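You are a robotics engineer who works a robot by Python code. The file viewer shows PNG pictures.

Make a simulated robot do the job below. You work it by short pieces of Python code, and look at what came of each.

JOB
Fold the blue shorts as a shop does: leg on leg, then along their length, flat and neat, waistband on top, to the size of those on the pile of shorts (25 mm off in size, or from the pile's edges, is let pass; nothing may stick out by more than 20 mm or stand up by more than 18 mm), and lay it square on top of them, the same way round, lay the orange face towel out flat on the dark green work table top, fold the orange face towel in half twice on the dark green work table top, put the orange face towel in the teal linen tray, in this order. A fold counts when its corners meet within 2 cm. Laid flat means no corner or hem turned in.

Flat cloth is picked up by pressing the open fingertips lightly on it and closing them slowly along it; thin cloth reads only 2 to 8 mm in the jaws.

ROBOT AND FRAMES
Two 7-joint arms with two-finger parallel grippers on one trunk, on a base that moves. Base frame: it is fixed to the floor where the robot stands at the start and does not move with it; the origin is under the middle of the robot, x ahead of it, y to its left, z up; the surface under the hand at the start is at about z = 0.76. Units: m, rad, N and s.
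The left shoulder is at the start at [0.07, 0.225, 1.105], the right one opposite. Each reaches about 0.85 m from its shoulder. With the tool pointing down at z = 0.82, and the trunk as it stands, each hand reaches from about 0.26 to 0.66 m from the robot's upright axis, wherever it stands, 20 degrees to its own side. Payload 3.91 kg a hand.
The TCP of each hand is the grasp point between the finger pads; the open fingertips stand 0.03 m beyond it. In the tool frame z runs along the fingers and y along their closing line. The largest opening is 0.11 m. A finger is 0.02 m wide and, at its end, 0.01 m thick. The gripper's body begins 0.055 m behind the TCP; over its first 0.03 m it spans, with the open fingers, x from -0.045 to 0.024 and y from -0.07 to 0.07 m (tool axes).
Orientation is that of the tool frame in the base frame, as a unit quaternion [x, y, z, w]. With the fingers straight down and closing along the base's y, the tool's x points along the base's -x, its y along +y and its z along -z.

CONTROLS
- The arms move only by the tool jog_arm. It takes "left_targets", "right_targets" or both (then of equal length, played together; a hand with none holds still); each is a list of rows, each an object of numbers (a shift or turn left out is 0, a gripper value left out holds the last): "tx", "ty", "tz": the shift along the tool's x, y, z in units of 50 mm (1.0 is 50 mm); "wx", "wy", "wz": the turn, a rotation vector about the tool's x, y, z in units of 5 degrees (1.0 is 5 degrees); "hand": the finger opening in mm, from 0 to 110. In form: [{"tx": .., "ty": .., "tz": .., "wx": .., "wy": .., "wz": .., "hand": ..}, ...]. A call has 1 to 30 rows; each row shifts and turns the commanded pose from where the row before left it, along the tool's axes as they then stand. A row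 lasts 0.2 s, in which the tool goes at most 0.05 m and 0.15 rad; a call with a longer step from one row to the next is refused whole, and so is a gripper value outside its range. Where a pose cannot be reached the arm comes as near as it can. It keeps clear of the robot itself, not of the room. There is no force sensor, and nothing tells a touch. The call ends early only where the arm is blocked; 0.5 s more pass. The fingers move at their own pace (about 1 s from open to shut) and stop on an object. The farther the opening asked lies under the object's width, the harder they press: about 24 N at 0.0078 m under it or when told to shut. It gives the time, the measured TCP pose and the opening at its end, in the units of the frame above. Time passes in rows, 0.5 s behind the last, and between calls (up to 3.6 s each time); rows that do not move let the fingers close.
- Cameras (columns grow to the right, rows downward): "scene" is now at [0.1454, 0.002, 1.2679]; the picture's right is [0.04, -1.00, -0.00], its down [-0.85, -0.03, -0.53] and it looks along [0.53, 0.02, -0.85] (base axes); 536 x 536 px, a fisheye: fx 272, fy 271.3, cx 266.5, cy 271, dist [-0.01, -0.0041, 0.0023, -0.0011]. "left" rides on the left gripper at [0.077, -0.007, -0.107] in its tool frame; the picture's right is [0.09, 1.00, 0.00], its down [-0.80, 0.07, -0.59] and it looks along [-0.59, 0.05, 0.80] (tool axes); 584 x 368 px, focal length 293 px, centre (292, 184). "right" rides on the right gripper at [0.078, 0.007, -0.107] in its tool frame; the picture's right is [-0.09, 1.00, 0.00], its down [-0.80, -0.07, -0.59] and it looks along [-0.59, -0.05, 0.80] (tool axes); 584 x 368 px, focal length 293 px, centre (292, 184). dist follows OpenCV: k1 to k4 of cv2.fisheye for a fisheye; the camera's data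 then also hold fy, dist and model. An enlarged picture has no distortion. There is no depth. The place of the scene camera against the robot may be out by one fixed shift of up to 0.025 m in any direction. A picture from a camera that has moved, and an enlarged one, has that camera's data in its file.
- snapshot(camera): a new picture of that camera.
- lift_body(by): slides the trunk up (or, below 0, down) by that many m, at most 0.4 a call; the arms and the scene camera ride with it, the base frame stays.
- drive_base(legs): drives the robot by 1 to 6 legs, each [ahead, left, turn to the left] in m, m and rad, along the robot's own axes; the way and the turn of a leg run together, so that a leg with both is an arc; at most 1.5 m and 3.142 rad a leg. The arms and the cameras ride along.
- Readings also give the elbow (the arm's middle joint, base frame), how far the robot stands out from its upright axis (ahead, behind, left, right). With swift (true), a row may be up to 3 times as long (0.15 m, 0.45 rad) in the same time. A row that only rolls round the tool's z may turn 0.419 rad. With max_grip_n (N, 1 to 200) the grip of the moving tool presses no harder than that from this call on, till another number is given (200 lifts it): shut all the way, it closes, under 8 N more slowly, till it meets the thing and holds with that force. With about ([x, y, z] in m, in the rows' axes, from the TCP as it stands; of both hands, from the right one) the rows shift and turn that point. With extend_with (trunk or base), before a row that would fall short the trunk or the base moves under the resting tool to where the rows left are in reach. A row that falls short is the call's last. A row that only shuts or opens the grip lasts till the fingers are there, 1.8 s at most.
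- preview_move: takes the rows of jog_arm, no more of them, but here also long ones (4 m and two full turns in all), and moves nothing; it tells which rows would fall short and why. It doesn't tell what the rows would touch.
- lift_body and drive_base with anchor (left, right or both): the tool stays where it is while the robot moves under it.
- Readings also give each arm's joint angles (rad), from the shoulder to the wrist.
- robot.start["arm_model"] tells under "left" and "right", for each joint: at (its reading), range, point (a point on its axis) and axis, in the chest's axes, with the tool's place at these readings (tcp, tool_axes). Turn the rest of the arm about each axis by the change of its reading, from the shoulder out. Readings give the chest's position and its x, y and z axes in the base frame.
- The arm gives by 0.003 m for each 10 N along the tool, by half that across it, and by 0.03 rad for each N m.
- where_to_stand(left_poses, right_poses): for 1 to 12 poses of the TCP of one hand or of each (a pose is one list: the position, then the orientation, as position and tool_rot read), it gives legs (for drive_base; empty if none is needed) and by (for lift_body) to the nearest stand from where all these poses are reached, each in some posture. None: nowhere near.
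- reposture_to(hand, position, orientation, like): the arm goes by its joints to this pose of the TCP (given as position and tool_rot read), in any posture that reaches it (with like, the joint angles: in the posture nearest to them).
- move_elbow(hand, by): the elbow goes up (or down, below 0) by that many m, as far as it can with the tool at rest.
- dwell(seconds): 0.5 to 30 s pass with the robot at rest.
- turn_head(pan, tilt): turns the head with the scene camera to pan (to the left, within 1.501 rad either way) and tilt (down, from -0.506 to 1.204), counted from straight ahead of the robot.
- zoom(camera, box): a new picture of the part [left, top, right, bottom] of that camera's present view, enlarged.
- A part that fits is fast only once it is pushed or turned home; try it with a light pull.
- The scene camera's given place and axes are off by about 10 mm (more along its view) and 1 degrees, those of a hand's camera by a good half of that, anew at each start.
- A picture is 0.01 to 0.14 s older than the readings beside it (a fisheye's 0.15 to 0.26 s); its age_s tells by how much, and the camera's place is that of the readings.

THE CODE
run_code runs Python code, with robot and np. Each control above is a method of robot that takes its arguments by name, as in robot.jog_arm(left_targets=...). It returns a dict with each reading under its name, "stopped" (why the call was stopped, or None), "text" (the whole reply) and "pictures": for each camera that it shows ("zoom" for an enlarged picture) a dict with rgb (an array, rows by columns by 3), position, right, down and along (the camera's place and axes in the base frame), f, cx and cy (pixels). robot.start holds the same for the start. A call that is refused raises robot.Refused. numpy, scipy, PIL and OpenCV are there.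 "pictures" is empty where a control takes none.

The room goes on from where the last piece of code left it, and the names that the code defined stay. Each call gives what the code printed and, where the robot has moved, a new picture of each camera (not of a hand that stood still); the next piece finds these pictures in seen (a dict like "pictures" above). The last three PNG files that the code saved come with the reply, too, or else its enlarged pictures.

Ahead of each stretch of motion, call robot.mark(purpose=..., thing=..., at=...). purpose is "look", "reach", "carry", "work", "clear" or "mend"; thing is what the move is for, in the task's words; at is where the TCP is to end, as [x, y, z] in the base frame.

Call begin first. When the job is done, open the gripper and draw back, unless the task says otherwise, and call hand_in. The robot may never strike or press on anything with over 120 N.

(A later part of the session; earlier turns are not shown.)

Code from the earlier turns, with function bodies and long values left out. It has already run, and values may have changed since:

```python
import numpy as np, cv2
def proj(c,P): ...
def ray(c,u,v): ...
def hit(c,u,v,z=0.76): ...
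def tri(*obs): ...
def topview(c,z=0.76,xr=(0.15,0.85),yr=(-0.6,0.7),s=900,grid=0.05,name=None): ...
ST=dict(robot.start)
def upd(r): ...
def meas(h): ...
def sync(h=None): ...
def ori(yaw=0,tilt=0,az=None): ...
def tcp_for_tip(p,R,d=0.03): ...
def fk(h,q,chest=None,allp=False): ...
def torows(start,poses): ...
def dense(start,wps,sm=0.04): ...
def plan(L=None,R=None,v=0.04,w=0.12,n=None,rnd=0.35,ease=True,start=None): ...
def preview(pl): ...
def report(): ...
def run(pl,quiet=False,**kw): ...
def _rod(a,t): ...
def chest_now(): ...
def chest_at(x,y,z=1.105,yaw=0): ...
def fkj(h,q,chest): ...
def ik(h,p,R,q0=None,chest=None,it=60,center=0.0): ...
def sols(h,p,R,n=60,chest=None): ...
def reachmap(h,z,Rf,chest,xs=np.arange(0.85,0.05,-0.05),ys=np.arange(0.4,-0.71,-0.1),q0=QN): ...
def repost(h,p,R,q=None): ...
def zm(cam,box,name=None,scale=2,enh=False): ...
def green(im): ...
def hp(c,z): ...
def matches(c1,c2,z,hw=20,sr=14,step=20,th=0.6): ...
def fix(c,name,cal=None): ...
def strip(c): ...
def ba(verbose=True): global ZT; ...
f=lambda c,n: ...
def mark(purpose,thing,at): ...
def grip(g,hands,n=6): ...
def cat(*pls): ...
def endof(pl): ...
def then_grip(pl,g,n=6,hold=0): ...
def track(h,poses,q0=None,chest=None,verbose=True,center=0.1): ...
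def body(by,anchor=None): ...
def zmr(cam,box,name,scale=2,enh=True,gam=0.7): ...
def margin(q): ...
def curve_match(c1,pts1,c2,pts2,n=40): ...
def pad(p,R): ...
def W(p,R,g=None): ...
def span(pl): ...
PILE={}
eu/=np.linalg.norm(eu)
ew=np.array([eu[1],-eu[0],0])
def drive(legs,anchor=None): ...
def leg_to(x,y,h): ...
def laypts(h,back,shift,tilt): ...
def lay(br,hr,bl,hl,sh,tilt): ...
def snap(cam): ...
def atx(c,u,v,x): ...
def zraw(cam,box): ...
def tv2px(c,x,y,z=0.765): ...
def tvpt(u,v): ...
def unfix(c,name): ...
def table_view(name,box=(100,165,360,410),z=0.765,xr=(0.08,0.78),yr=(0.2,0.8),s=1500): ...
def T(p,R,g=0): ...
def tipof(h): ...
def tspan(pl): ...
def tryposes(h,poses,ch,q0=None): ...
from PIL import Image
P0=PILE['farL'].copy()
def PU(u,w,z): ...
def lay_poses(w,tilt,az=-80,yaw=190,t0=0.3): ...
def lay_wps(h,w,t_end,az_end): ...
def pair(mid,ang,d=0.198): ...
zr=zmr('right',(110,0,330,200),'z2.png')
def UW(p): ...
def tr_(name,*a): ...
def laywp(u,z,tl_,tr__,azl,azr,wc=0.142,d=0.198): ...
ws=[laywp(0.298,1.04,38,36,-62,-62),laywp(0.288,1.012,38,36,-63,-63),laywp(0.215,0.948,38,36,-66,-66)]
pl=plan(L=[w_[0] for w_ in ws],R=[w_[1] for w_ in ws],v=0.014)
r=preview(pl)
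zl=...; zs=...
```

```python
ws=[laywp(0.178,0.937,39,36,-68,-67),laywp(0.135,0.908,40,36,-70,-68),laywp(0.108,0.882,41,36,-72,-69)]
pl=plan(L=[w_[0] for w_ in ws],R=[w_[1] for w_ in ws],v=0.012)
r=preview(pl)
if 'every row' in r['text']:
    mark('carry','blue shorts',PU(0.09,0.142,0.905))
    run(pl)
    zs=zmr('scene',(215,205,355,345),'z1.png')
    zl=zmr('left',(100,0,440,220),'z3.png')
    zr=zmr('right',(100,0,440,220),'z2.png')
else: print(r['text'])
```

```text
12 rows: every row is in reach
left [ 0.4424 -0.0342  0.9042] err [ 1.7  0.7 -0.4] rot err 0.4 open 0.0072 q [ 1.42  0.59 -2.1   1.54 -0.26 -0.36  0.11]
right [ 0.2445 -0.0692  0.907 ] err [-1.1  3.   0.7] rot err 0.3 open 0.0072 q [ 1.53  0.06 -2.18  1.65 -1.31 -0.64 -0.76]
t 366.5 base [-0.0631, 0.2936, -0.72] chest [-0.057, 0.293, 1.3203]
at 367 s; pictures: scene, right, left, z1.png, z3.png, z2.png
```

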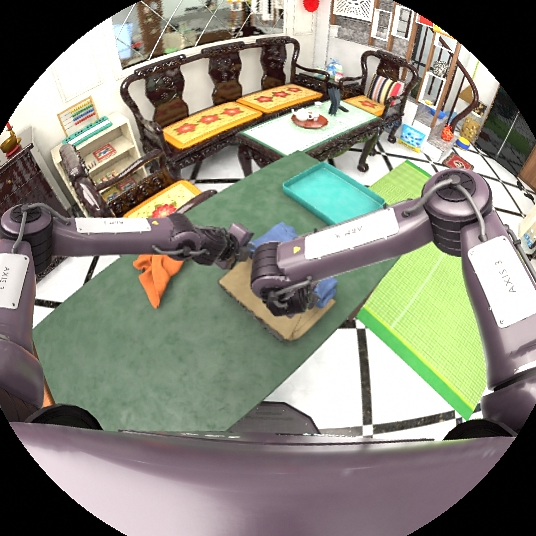

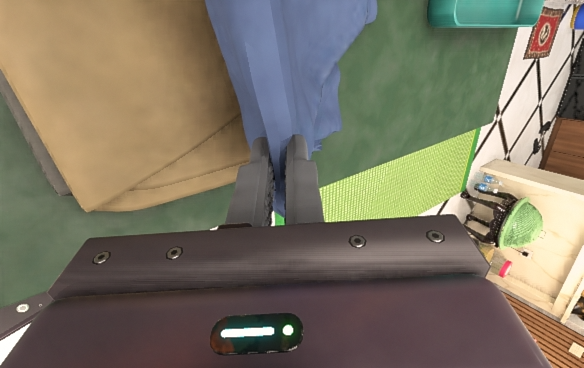

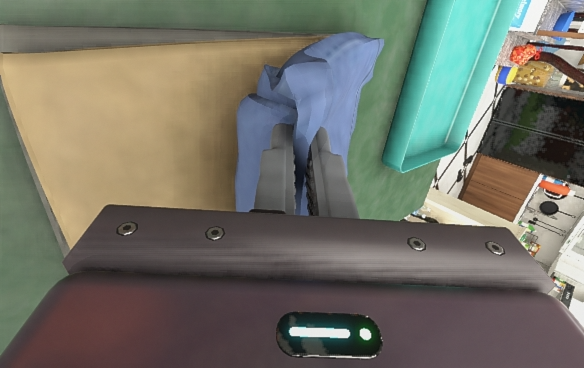

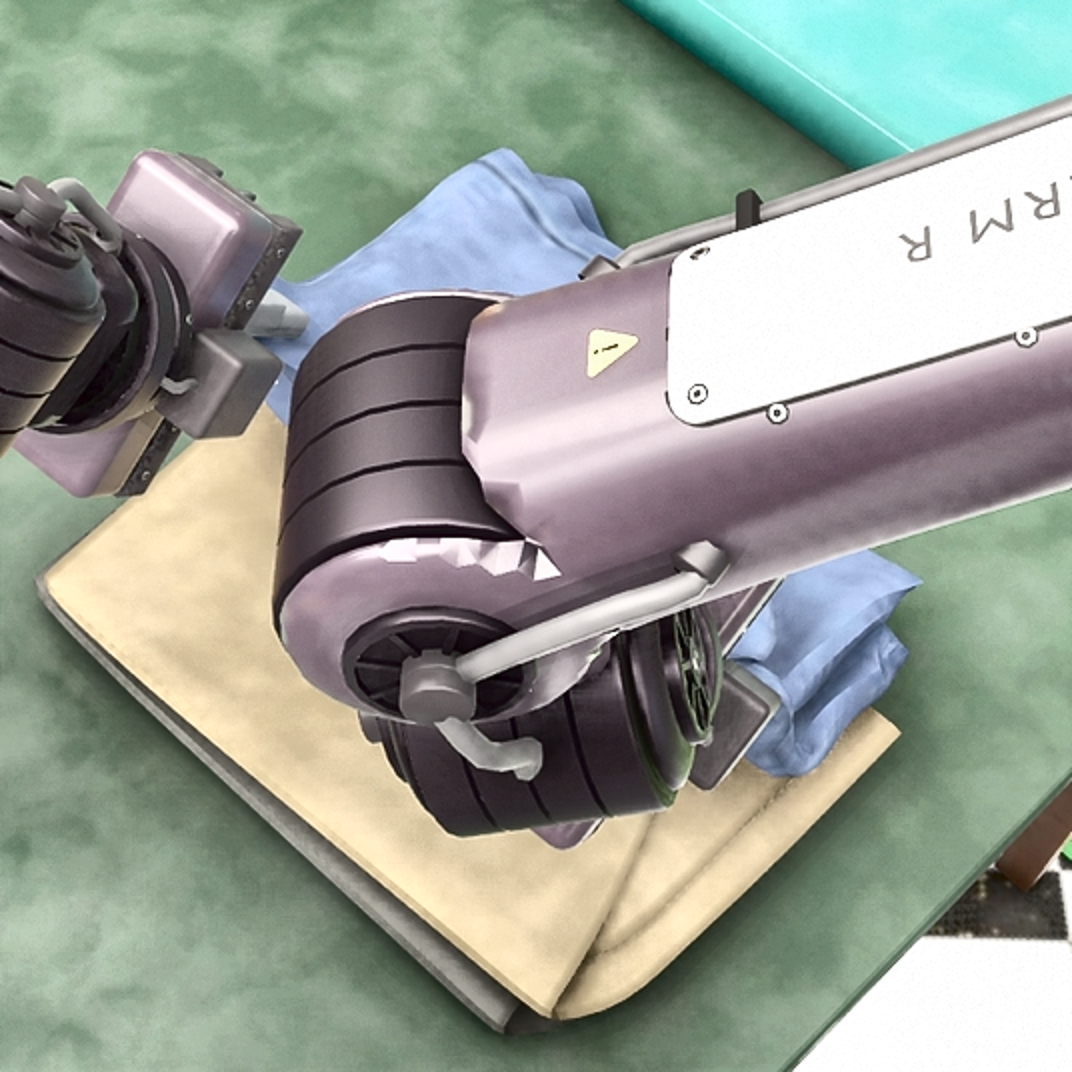

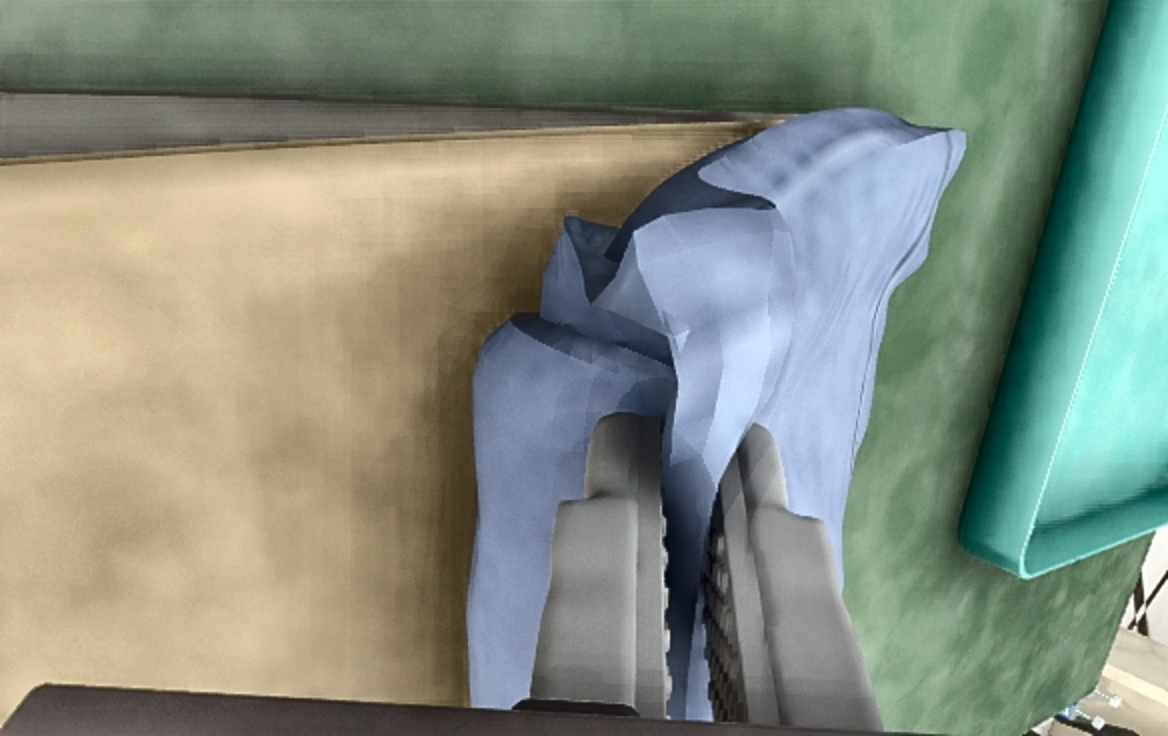

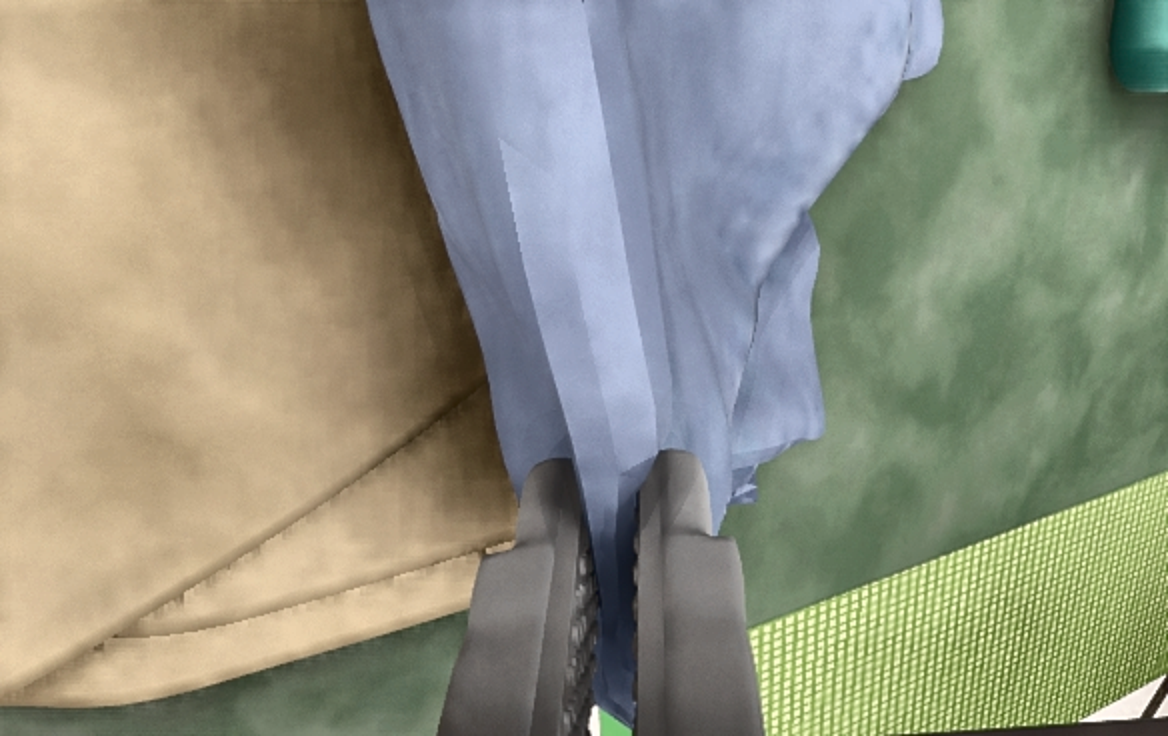

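```python
tr_('A hem outer',(zs,922,582),(zr,822,437))
tr_('B hem outer',(zs,908,654),(zr,757,500))
tr_('waist far',(zs,507,149),(zl,963,131))
for z in (0.77,0.785,0.8): print(z,'waist near',UW(hit(zr,942,55,z)),UW(hit(zr,905,80,z)),'waist far',UW(hit(zs,575,182,z)),UW(hit(zs,507,149,z)),UW(hit(zl,860,108,z)), 'A inner',UW(hit(zl,567,216,z)))
print(UW(tipof('left')),UW(tipof('right')))
for k,v in PILE.items(): print(k,UW(v))
print('grey',UW(hit(zs,505,1035,0.762)),UW(hit(zs,35,580,0.765)),'tan',UW(hit(zs,556,1018,0.778)),UW(hit(zs,47,590,0.778)))
```

```text
A hem outer [ 0.231 -0.217  0.802] uwz [0.231 0.284 0.802] [0.0006 0.0006]
B hem outer [ 0.214 -0.192  0.8  ] uwz [0.203 0.297 0.8  ] [0.0011 0.0011]
waist far [ 0.523 -0.245  0.792] uwz [0.31  0.002 0.792] [0.0011 0.0011]
0.77 waist near [0.32  0.185 0.77 ] [0.302 0.191 0.77 ] waist far [0.331 0.029 0.77 ] [ 0.325 -0.009  0.77 ] [ 0.285 -0.004  0.77 ] A inner [0.168 0.021 0.77 ]
0.785 waist near [0.302 0.185 0.785] [0.286 0.19  0.785] waist far [0.319 0.036 0.785] [ 0.314 -0.001  0.785] [ 0.266 -0.005  0.785] A inner [0.157 0.018 0.785]
0.8 waist near [0.284 0.184 0.8  ] [0.269 0.189 0.8  ] waist far [0.308 0.044 0.8  ] [0.303 0.007 0.8  ] [ 0.246 -0.006  0.8  ] A inner [0.146 0.015 0.8  ]
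[0.108 0.041 0.882] [0.105 0.241 0.883]
farL [0.   0.   0.78]
farR [0.268 0.    0.78 ]
waistN [0.263 0.193 0.78 ]
band [0.224 0.195 0.78 ]
nearL [-0.005  0.276  0.78 ]
leg1 [0.195 0.29  0.775]
leg1h [0.196 0.211 0.775]
leg2 [0.182 0.309 0.772]
leg2L [0.021 0.293 0.772]
grey [-0.012  0.268  0.762] [ 0.006 -0.007  0.765] tan [0.001 0.281 0.778] [0.002 0.007 0.778]
at 367 s; pictures: none, as the robot has not moved
```

```python
ws=[laywp(0.07,0.84,43,36.5,-75,-70,wc=0.144),laywp(0.042,0.811,45,37,-78,-72,wc=0.145),laywp(0.027,0.797,45,37,-78,-72,wc=0.145)]
pl=plan(L=[w_[0] for w_ in ws],R=[w_[1] for w_ in ws],v=0.012)
r=preview(pl)
if 'every row' in r['text']:
    mark('carry','blue shorts',PU(0.008,0.145,0.82))
    run(pl)
    zs=zmr('scene',(215,205,355,345),'z1.png')
    zl=zmr('left',(150,0,490,220),'z3.png')
    zr=zmr('right',(150,0,490,220),'z2.png')
    print(UW(tipof('left')),UW(tipof('right')))
else: print(r['text'])
```

```text
11 rows: every row is in reach
left [0.4266 0.0431 0.8229] err [ 1.5 -3.2  4.7] rot err 1.1 open 0.0074 q [ 1.19  0.73 -2.18  1.52  0.14 -0.26 -0.12]
right [0.2295 0.0077 0.8245] err [ 0.5 -0.   3.5] rot err 0.7 open 0.0083 q [ 1.27 -0.2  -2.28  1.4  -1.35 -0.7  -0.62]
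t 369.1 base [-0.0631, 0.2935, -0.72] chest [-0.059, 0.2928, 1.3214]
[0.031 0.045 0.802] [0.027 0.243 0.801]
at 369 s; pictures: scene, right, left, z1.png, z3.png, z2.png
```

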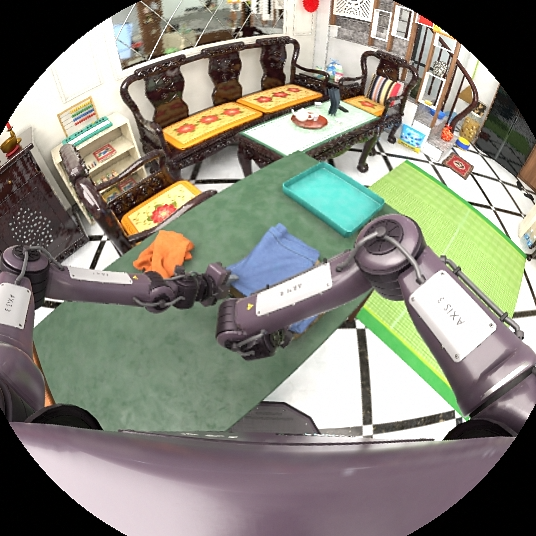

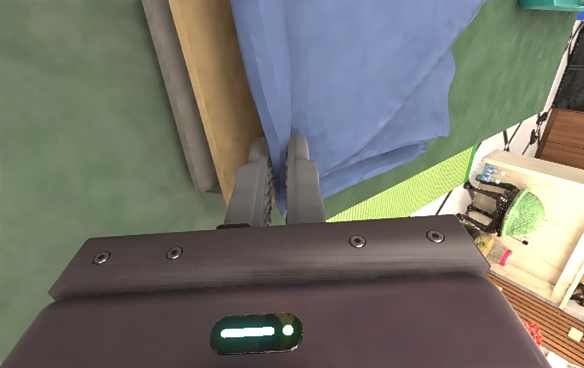

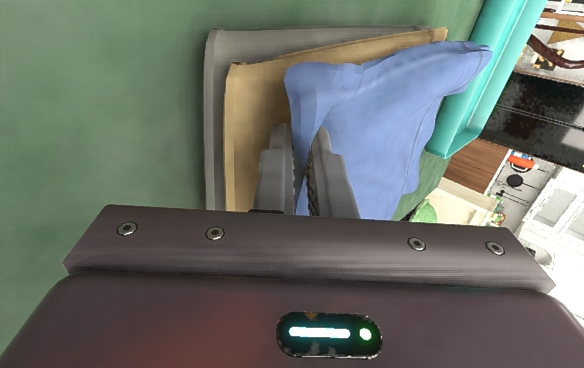

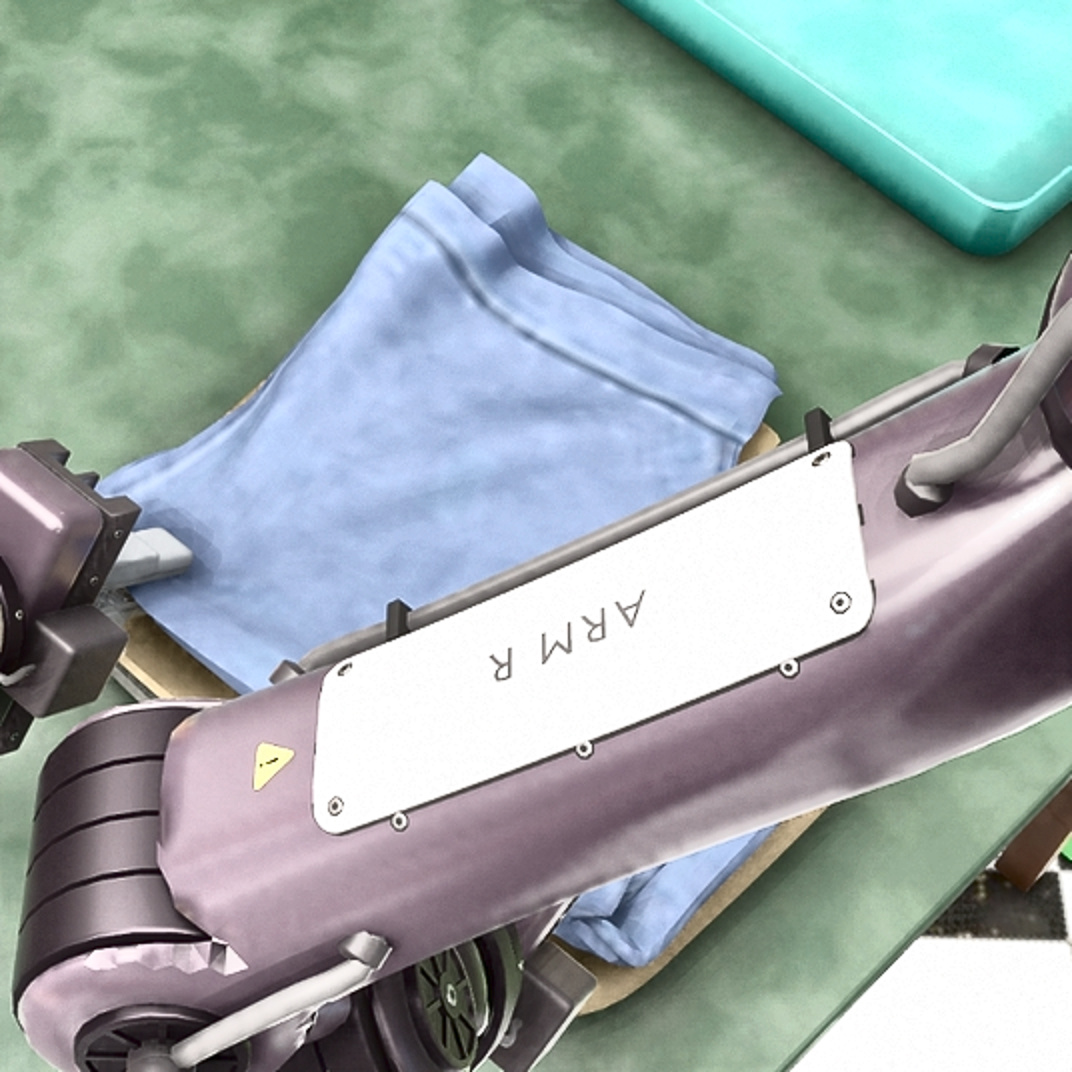

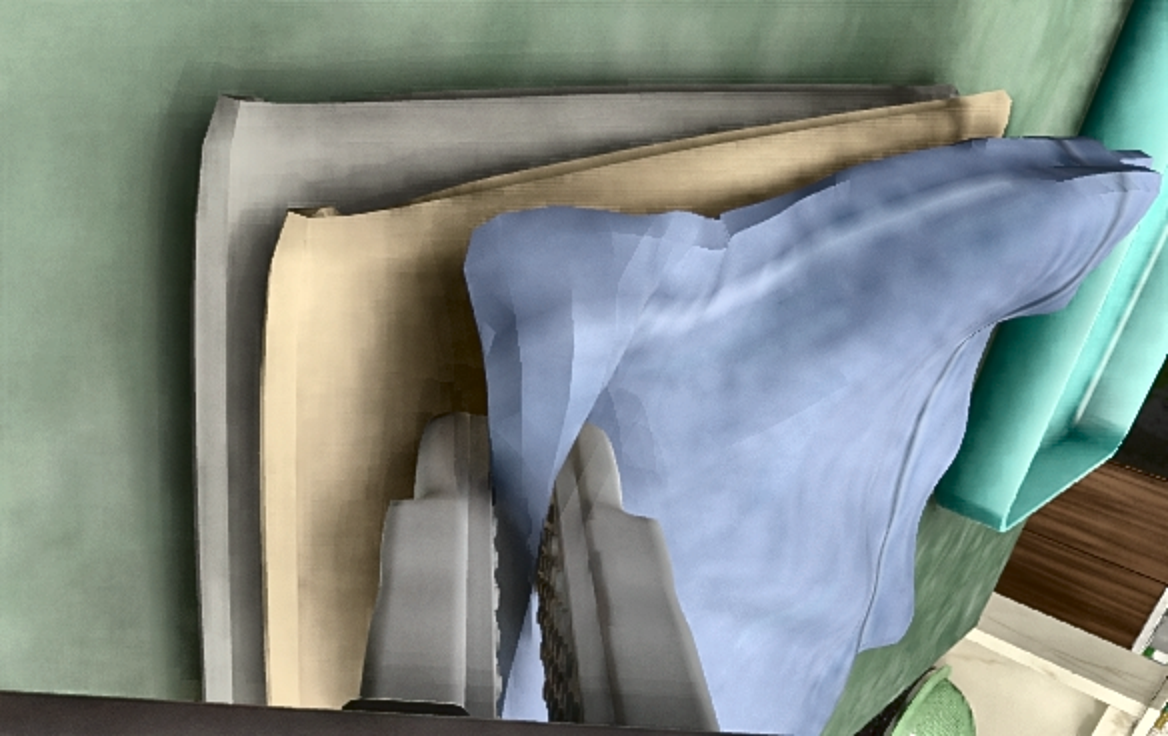

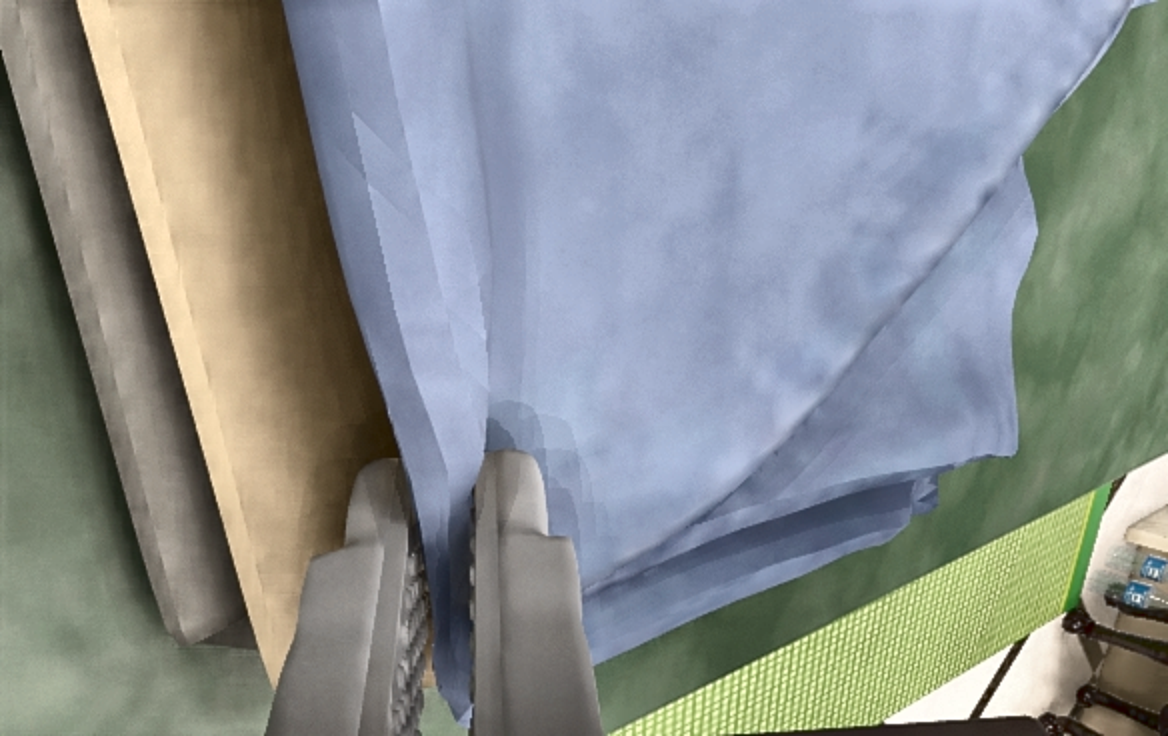

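```python
tr_('waist far inner',(zs,481,153),(zl,1147,152))
tr_('waist far outer',(zs,432,181),(zl,1160,173))
for z in (0.785,0.795,0.805): print(z,'waist near',UW(hit(zs,780,392,z)),UW(hit(zs,773,362,z)),'tanN',UW(hit(zs,779,440,z)),'A hem',UW(hit(zr,1017,456,z)),'B hem',UW(hit(zr,937,505,z)))
for z in (0.775,0.785,0.795): print(z,'tan farL',UW(hit(zl,288,212,z)),'tan farR',UW(hit(zl,1005,90,z)),'grey farL',UW(hit(zl,222,96,z)), 'tan edge',UW(hit(zl,270,700,z)),UW(hit(zr,80,0,z)),UW(hit(zr,275,685,z)))
for z in (0.80,0.81,0.82): print(z,'apex far',UW(hit(zl,468,245,z)),'apex',UW(hit(zr,285,0,z)),'near',UW(hit(zr,450,715,z)))
```

```text
waist far inner [ 0.51  -0.216  0.821] uwz [0.279 0.01  0.821] [0.0017 0.0017]
waist far outer [ 0.503 -0.181  0.833] uwz [0.244 0.01  0.833] [0.0019 0.0019]
0.785 waist near [0.283 0.181 0.785] [0.295 0.169 0.785] tanN [0.262 0.196 0.785] A hem [0.262 0.319 0.785] B hem [0.215 0.32  0.785]
0.795 waist near [0.276 0.184 0.795] [0.288 0.173 0.795] tanN [0.255 0.199 0.795] A hem [0.24  0.309 0.795] B hem [0.196 0.31  0.795]
0.805 waist near [0.269 0.187 0.805] [0.281 0.176 0.805] tanN [0.249 0.201 0.805] A hem [0.218 0.3   0.805] B hem [0.178 0.3   0.805]
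0.775 tan farL [0.008 0.005 0.775] tan farR [ 0.287 -0.001  0.775] grey farL [-0.001 -0.01   0.775] tan edge [0.    0.09  0.775] [-0.004  0.168  0.775] [-0.003  0.281  0.775]
0.785 tan farL [0.001 0.002 0.785] tan farR [ 0.256 -0.003  0.785] grey farL [-0.008 -0.011  0.785] tan edge [-0.007  0.079  0.785] [-0.007  0.169  0.785] [-0.006  0.274  0.785]
0.795 tan farL [-0.007 -0.001  0.795] tan farR [ 0.225 -0.006  0.795] grey farL [-0.014 -0.013  0.795] tan edge [-0.013  0.069  0.795] [-0.01   0.169  0.795] [-0.009  0.267  0.795]
0.8 apex far [0.019 0.005 0.8  ] apex [0.013 0.172 0.8  ] near [0.02  0.287 0.8  ]
0.81 apex far [0.008 0.002 0.81 ] apex [0.008 0.172 0.81 ] near [0.014 0.279 0.81 ]
0.82 apex far [-0.002 -0.002  0.82 ] apex [0.003 0.173 0.82 ] near [0.008 0.27  0.82 ]
at 369 s; pictures: none, as the robot has not moved
```

```python
za=zmr('scene',(250,215,310,275),'z1.png',gam=0.8)
zb=zmr('left',(370,10,510,130),'z3.png',gam=0.8)
```

```text
at 369 s; pictures: z1.png, z3.png
```

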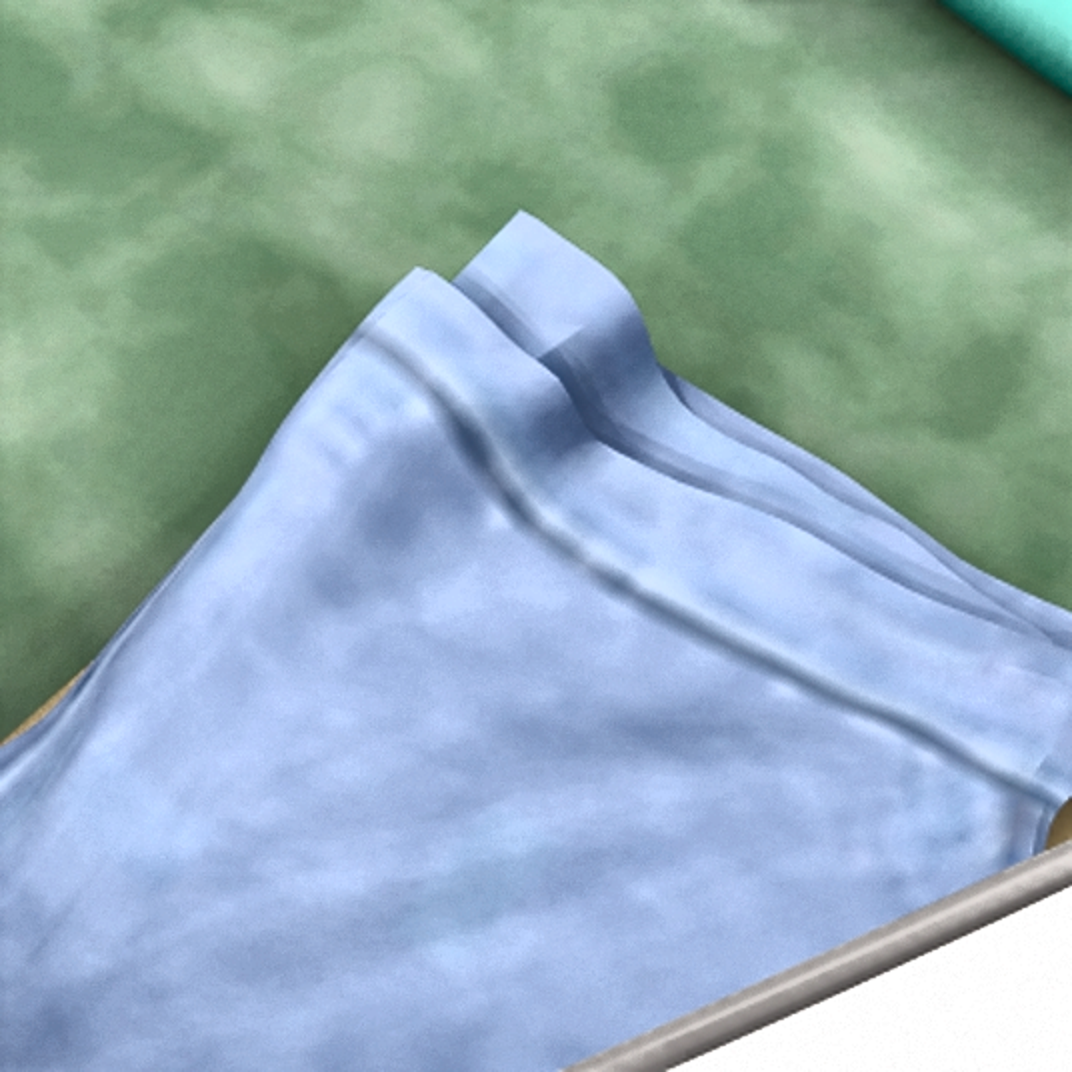

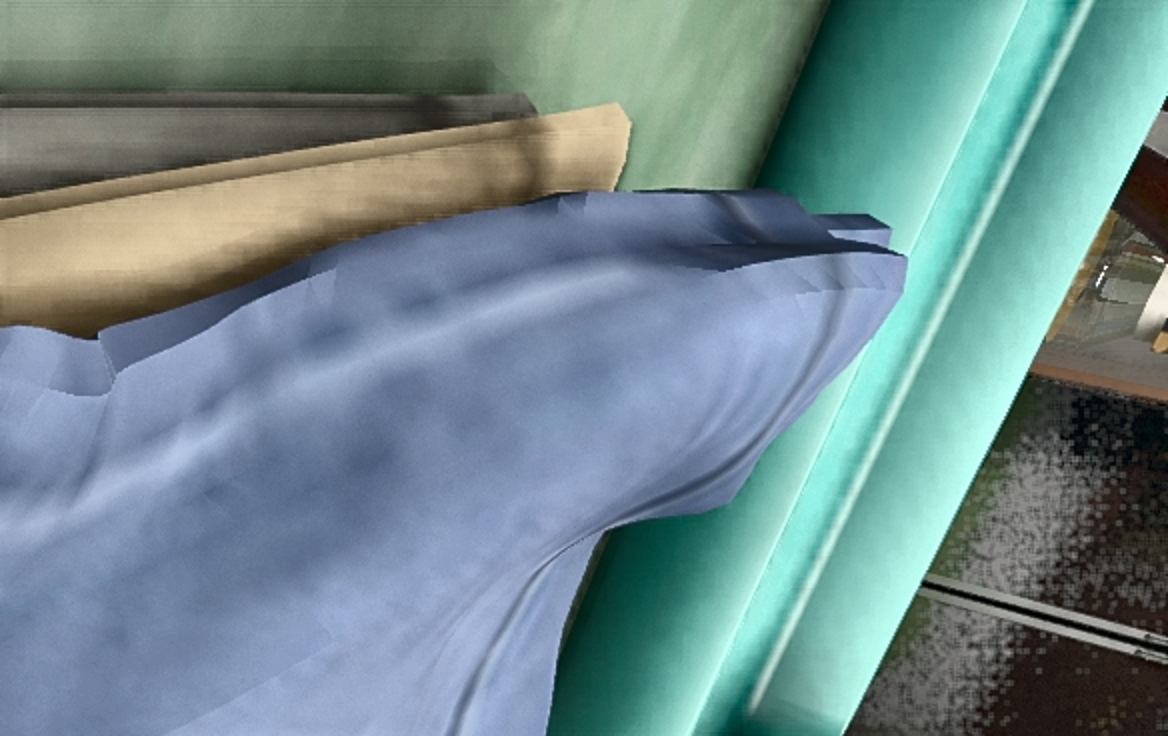

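```python
ws=[laywp(0.019,0.803,45,37,-78,-72,wc=0.144)]
pl=plan(L=[w_[0] for w_ in ws],R=[w_[1] for w_ in ws],v=0.005)
pl=then_grip(pl,22,n=3,hold=2)
r=preview(pl)
if 'every row' in r['text']:
    mark('carry','blue shorts',PU(0.0,0.145,0.825))
    run(pl,quiet=True)
    ws=[laywp(-0.012,0.812,45,36,-78,-72,wc=0.144),laywp(-0.04,0.84,42,32,-78,-72,wc=0.144)]
    pl=plan(L=[(w_[0][0],w_[0][1],22) for w_ in ws],R=[(w_[1][0],w_[1][1],22) for w_ in ws],v=0.012)
    r=preview(pl)
    if 'every row' in r['text']:
        mark('clear','blue shorts',PU(-0.06,0.145,0.865))
        run(pl)
    else: print(r['text'])
    zs=zmr('scene',(215,205,355,345),'z1.png')
    zl=zmr('left',(180,0,520,220),'z3.png')
    zr=zmr('right',(180,0,520,220),'z2.png')
else: print(r['text'])
```

```text
9 rows: every row is in reach
7 rows: every row is in reach
left [0.4162 0.1124 0.8628] err [1.7 1.1 0.5] rot err 0.3 open 0.0215 q [ 1.25  1.   -2.14  1.82  0.01 -0.31 -0.23]
right [0.219  0.0743 0.8655] err [0.2 2.5 0.1] rot err 0.4 open 0.0215 q [ 1.35 -0.29 -2.2   1.54 -1.47 -0.56 -0.45]
t 374.2 base [-0.0631, 0.2936, -0.72] chest [-0.0578, 0.2948, 1.3218]
at 374 s; pictures: scene, right, left, z1.png, z3.png, z2.png
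```

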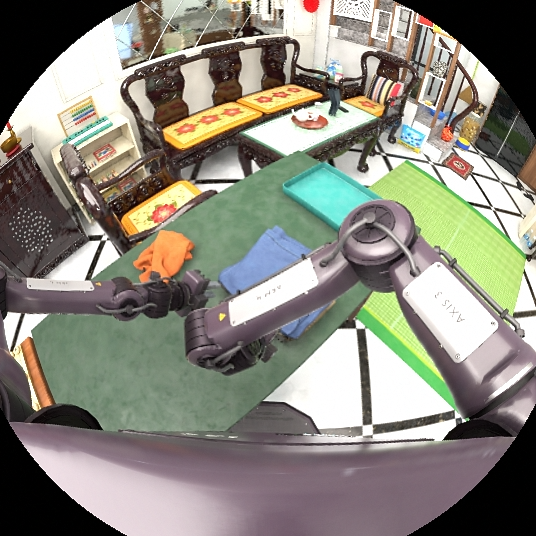

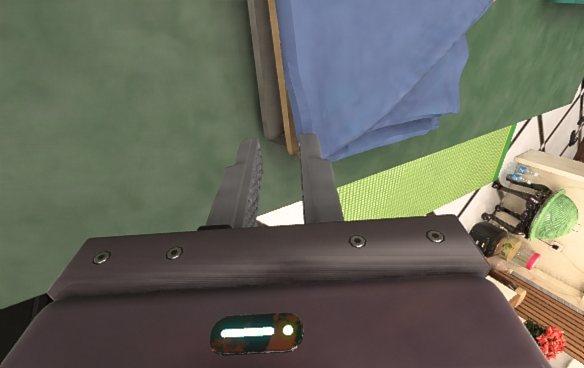

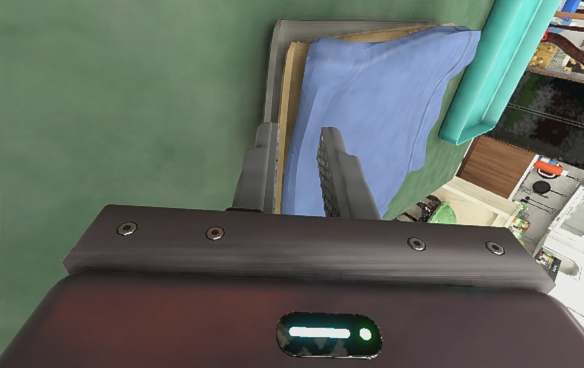

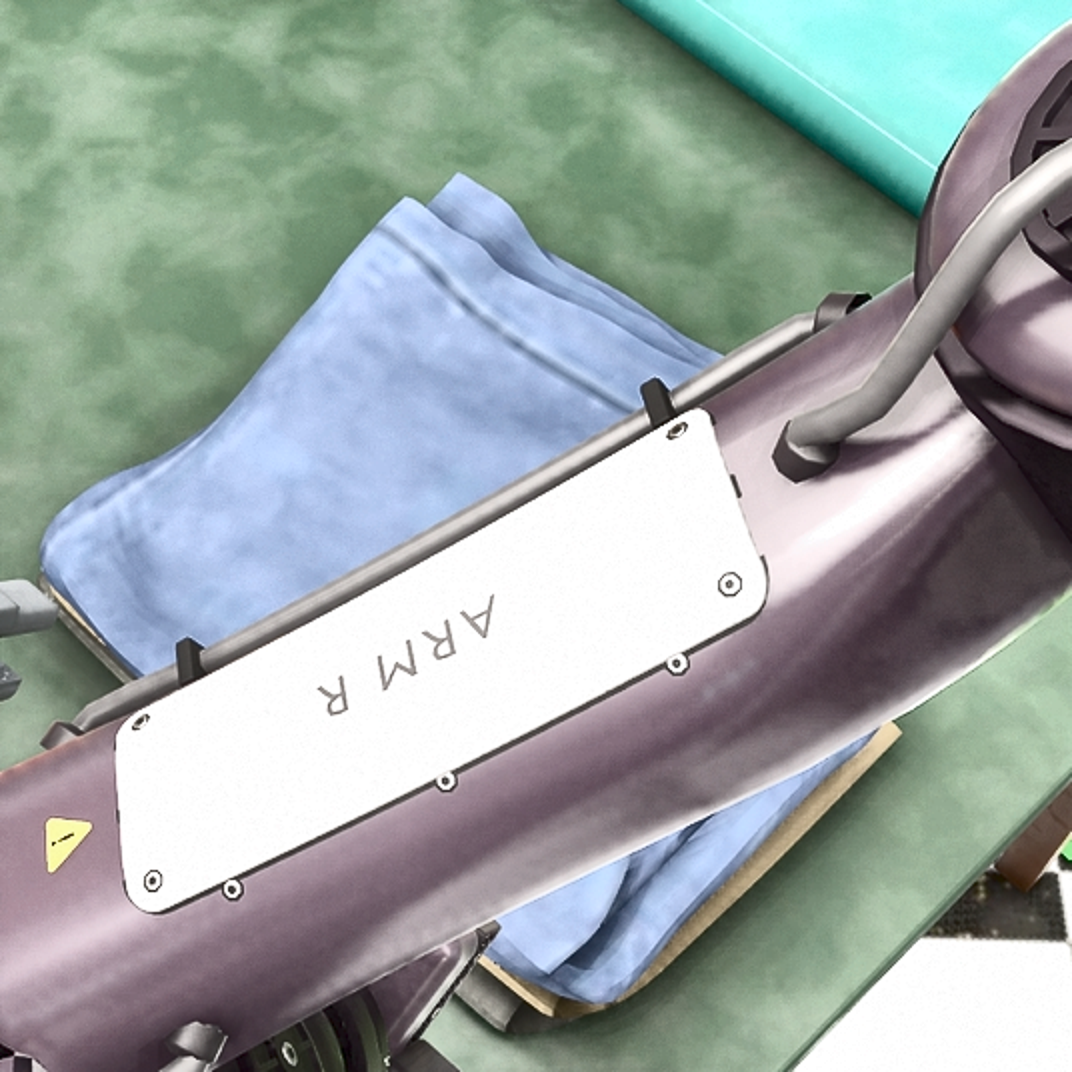

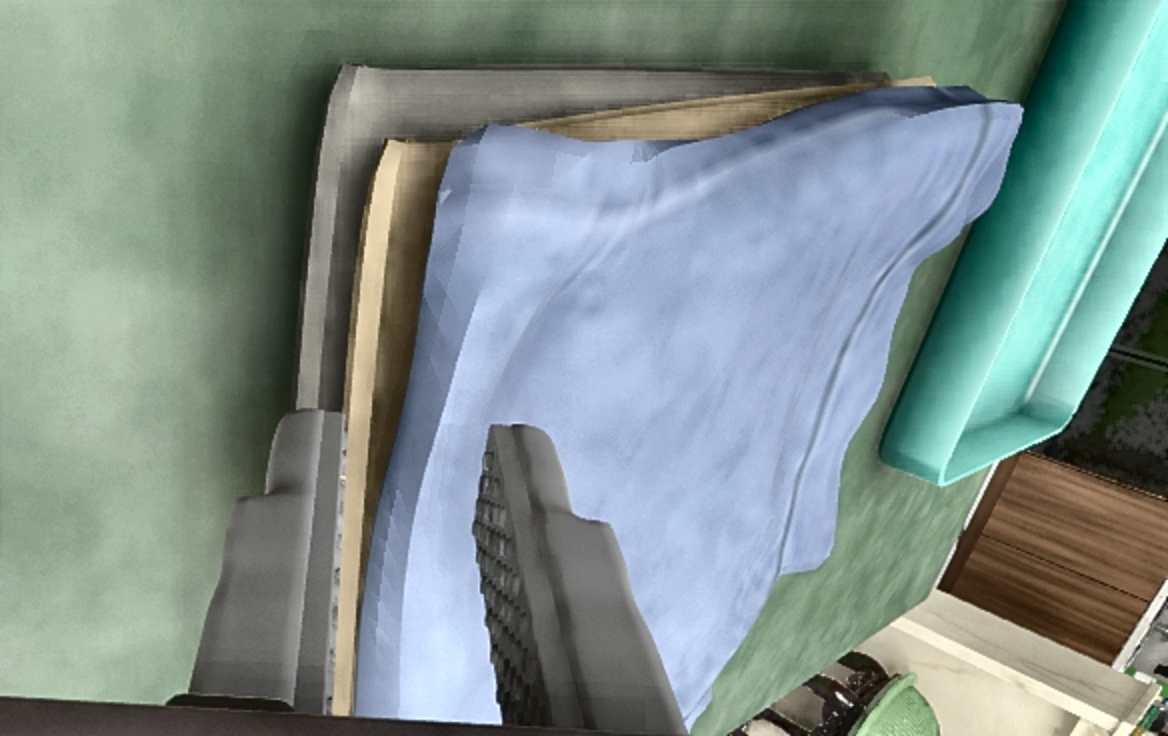

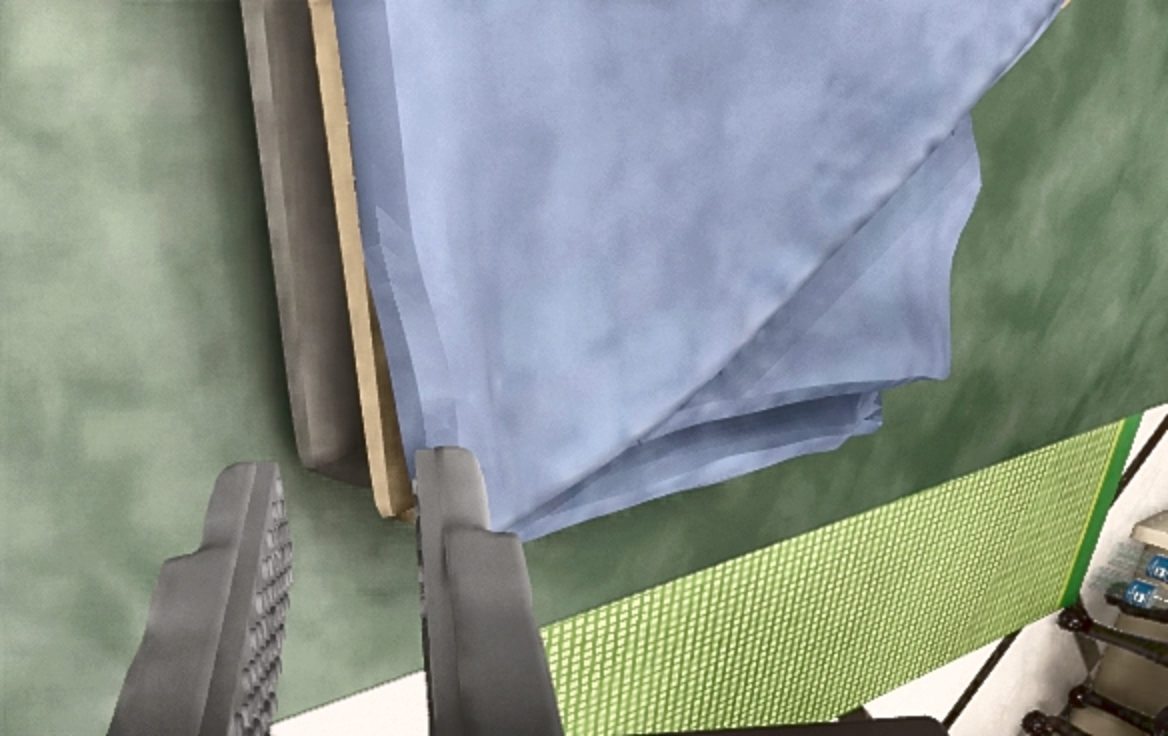

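```python
pl=plan(R=[T(PU(0.03,0.23,0.90),ori(175,15,-72),22),T(PU(0.2,0.18,0.91),ori(130,8,100),22),T(PU(0.33,0.12,0.87),ori(100,25,100),22)],v=0.04,w=0.13)
r=preview(pl)
if 'every row' in r['text']:
    mark('reach','blue shorts',PU(0.34,0.12,0.897))
    run(pl)
    zs=zmr('scene',(215,205,355,345),'z1.png')
    zr=snap('right'); Image.fromarray(zr['rgb']).resize((1168,736)).save('z2.png')
else: print(r['text'])
```

```text
16 rows: right hand would fall short: row 12, 13, 14, 15, 16 (row 12: joint 3 at its end (1 is at the shoulder); short by 0.015 m and 0.07 rad; no clear posture reaches the last pose from here; it does with the base 0.2 m ahead and 0.0 to the left; with extend_with the robot looks for a place from which the rows are in reach)
right hand would fall short: row 12, 13, 14, 15, 16 (row 12: joint 3 at its end (1 is at the shoulder); short by 0.015 m and 0.07 rad; no clear posture reaches the last pose from here; it does with the base 0.2 m ahead and 0.0 to the left; with extend_with the robot looks for a place from which the rows are in reach)
at 374 s; pictures: scene
```

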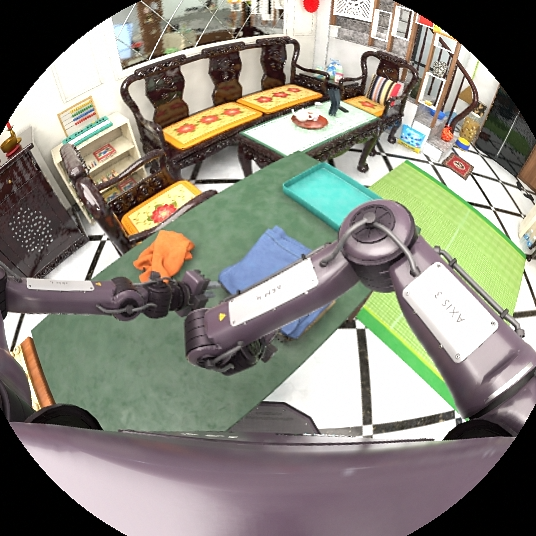

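```python
def rel2w(p,b=None):
    x,y,h=ST['robot x, y, heading'] if b is None else b
    return np.array([x+p[0]*np.cos(h)-p[1]*np.sin(h),y+p[0]*np.sin(h)+p[1]*np.cos(h),p[2]])
hd=np.degrees(ST['robot x, y, heading'][2])
pl=plan(L=[T(PU(-0.07,0.06,0.92),ori(180,25,-70),22),T(rel2w([0.42,0.24,1.02]),ori(165+hd,0,0),40)],
        R=[T(PU(0.0,0.25,0.92),ori(170,15,-70),22),T(rel2w([0.38,-0.27,1.02]),ori(110+hd,0,0),22)],v=0.04,w=0.14)
r=preview(pl)
if 'every row' in r['text']:
    mark('clear','blue shorts',rel2w([0.38,-0.27,1.05]))
    run(pl)
    zs=zmr('scene',(210,210,350,350),'z1.png')
else: print(r['text'])
```

```text
18 rows: every row is in reach
left [0.41   0.1992 1.0506] err [-0.9  2.1  0.6] rot err 0.2 open 0.0398 q [ 1.99  0.96 -2.08  2.06 -1.32  0.13 -0.78]
right [ 0.043  -0.1574  1.0528] err [-1.6  2.6  2.8] rot err 0.4 open 0.0215 q [ 1.99  1.16 -2.05  2.2  -1.4   0.08  0.66]
t 378.4 base [-0.0631, 0.2936, -0.72] chest [-0.0599, 0.2936, 1.3187]
at 378 s; pictures: scene, right, left, z1.png
```

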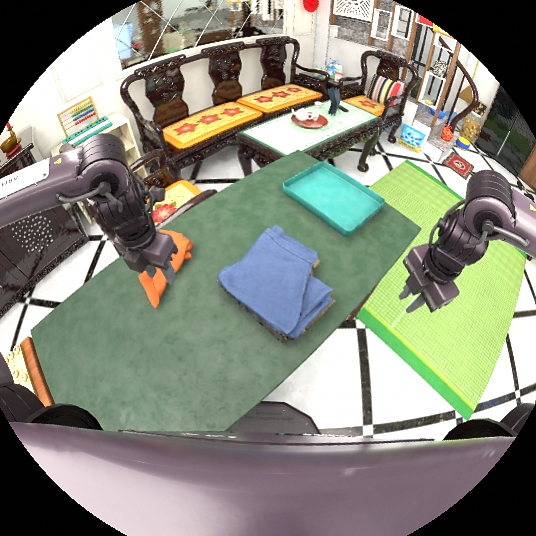

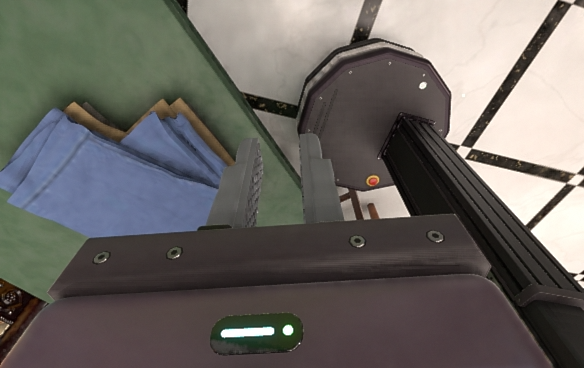

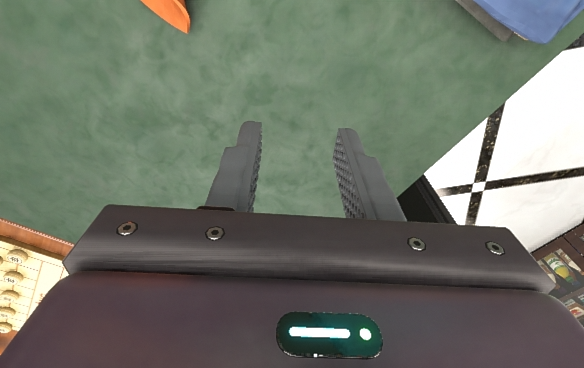

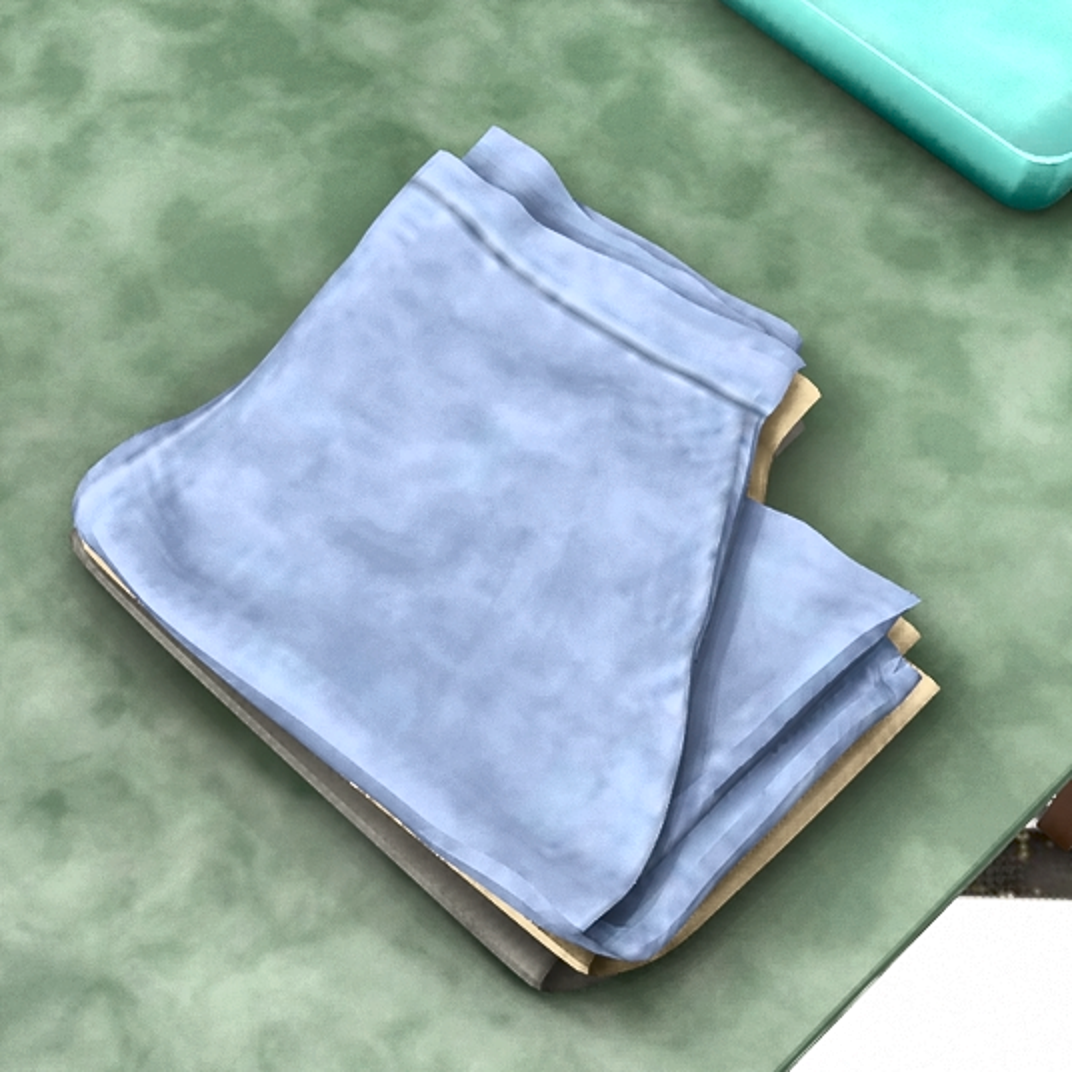

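```python
zr=zmr('right',(0,80,240,240),'z2.png')
zl=zmr('left',(440,0,584,90),'z3.png')
```

```text
at 378 s; pictures: z2.png, z3.png
```

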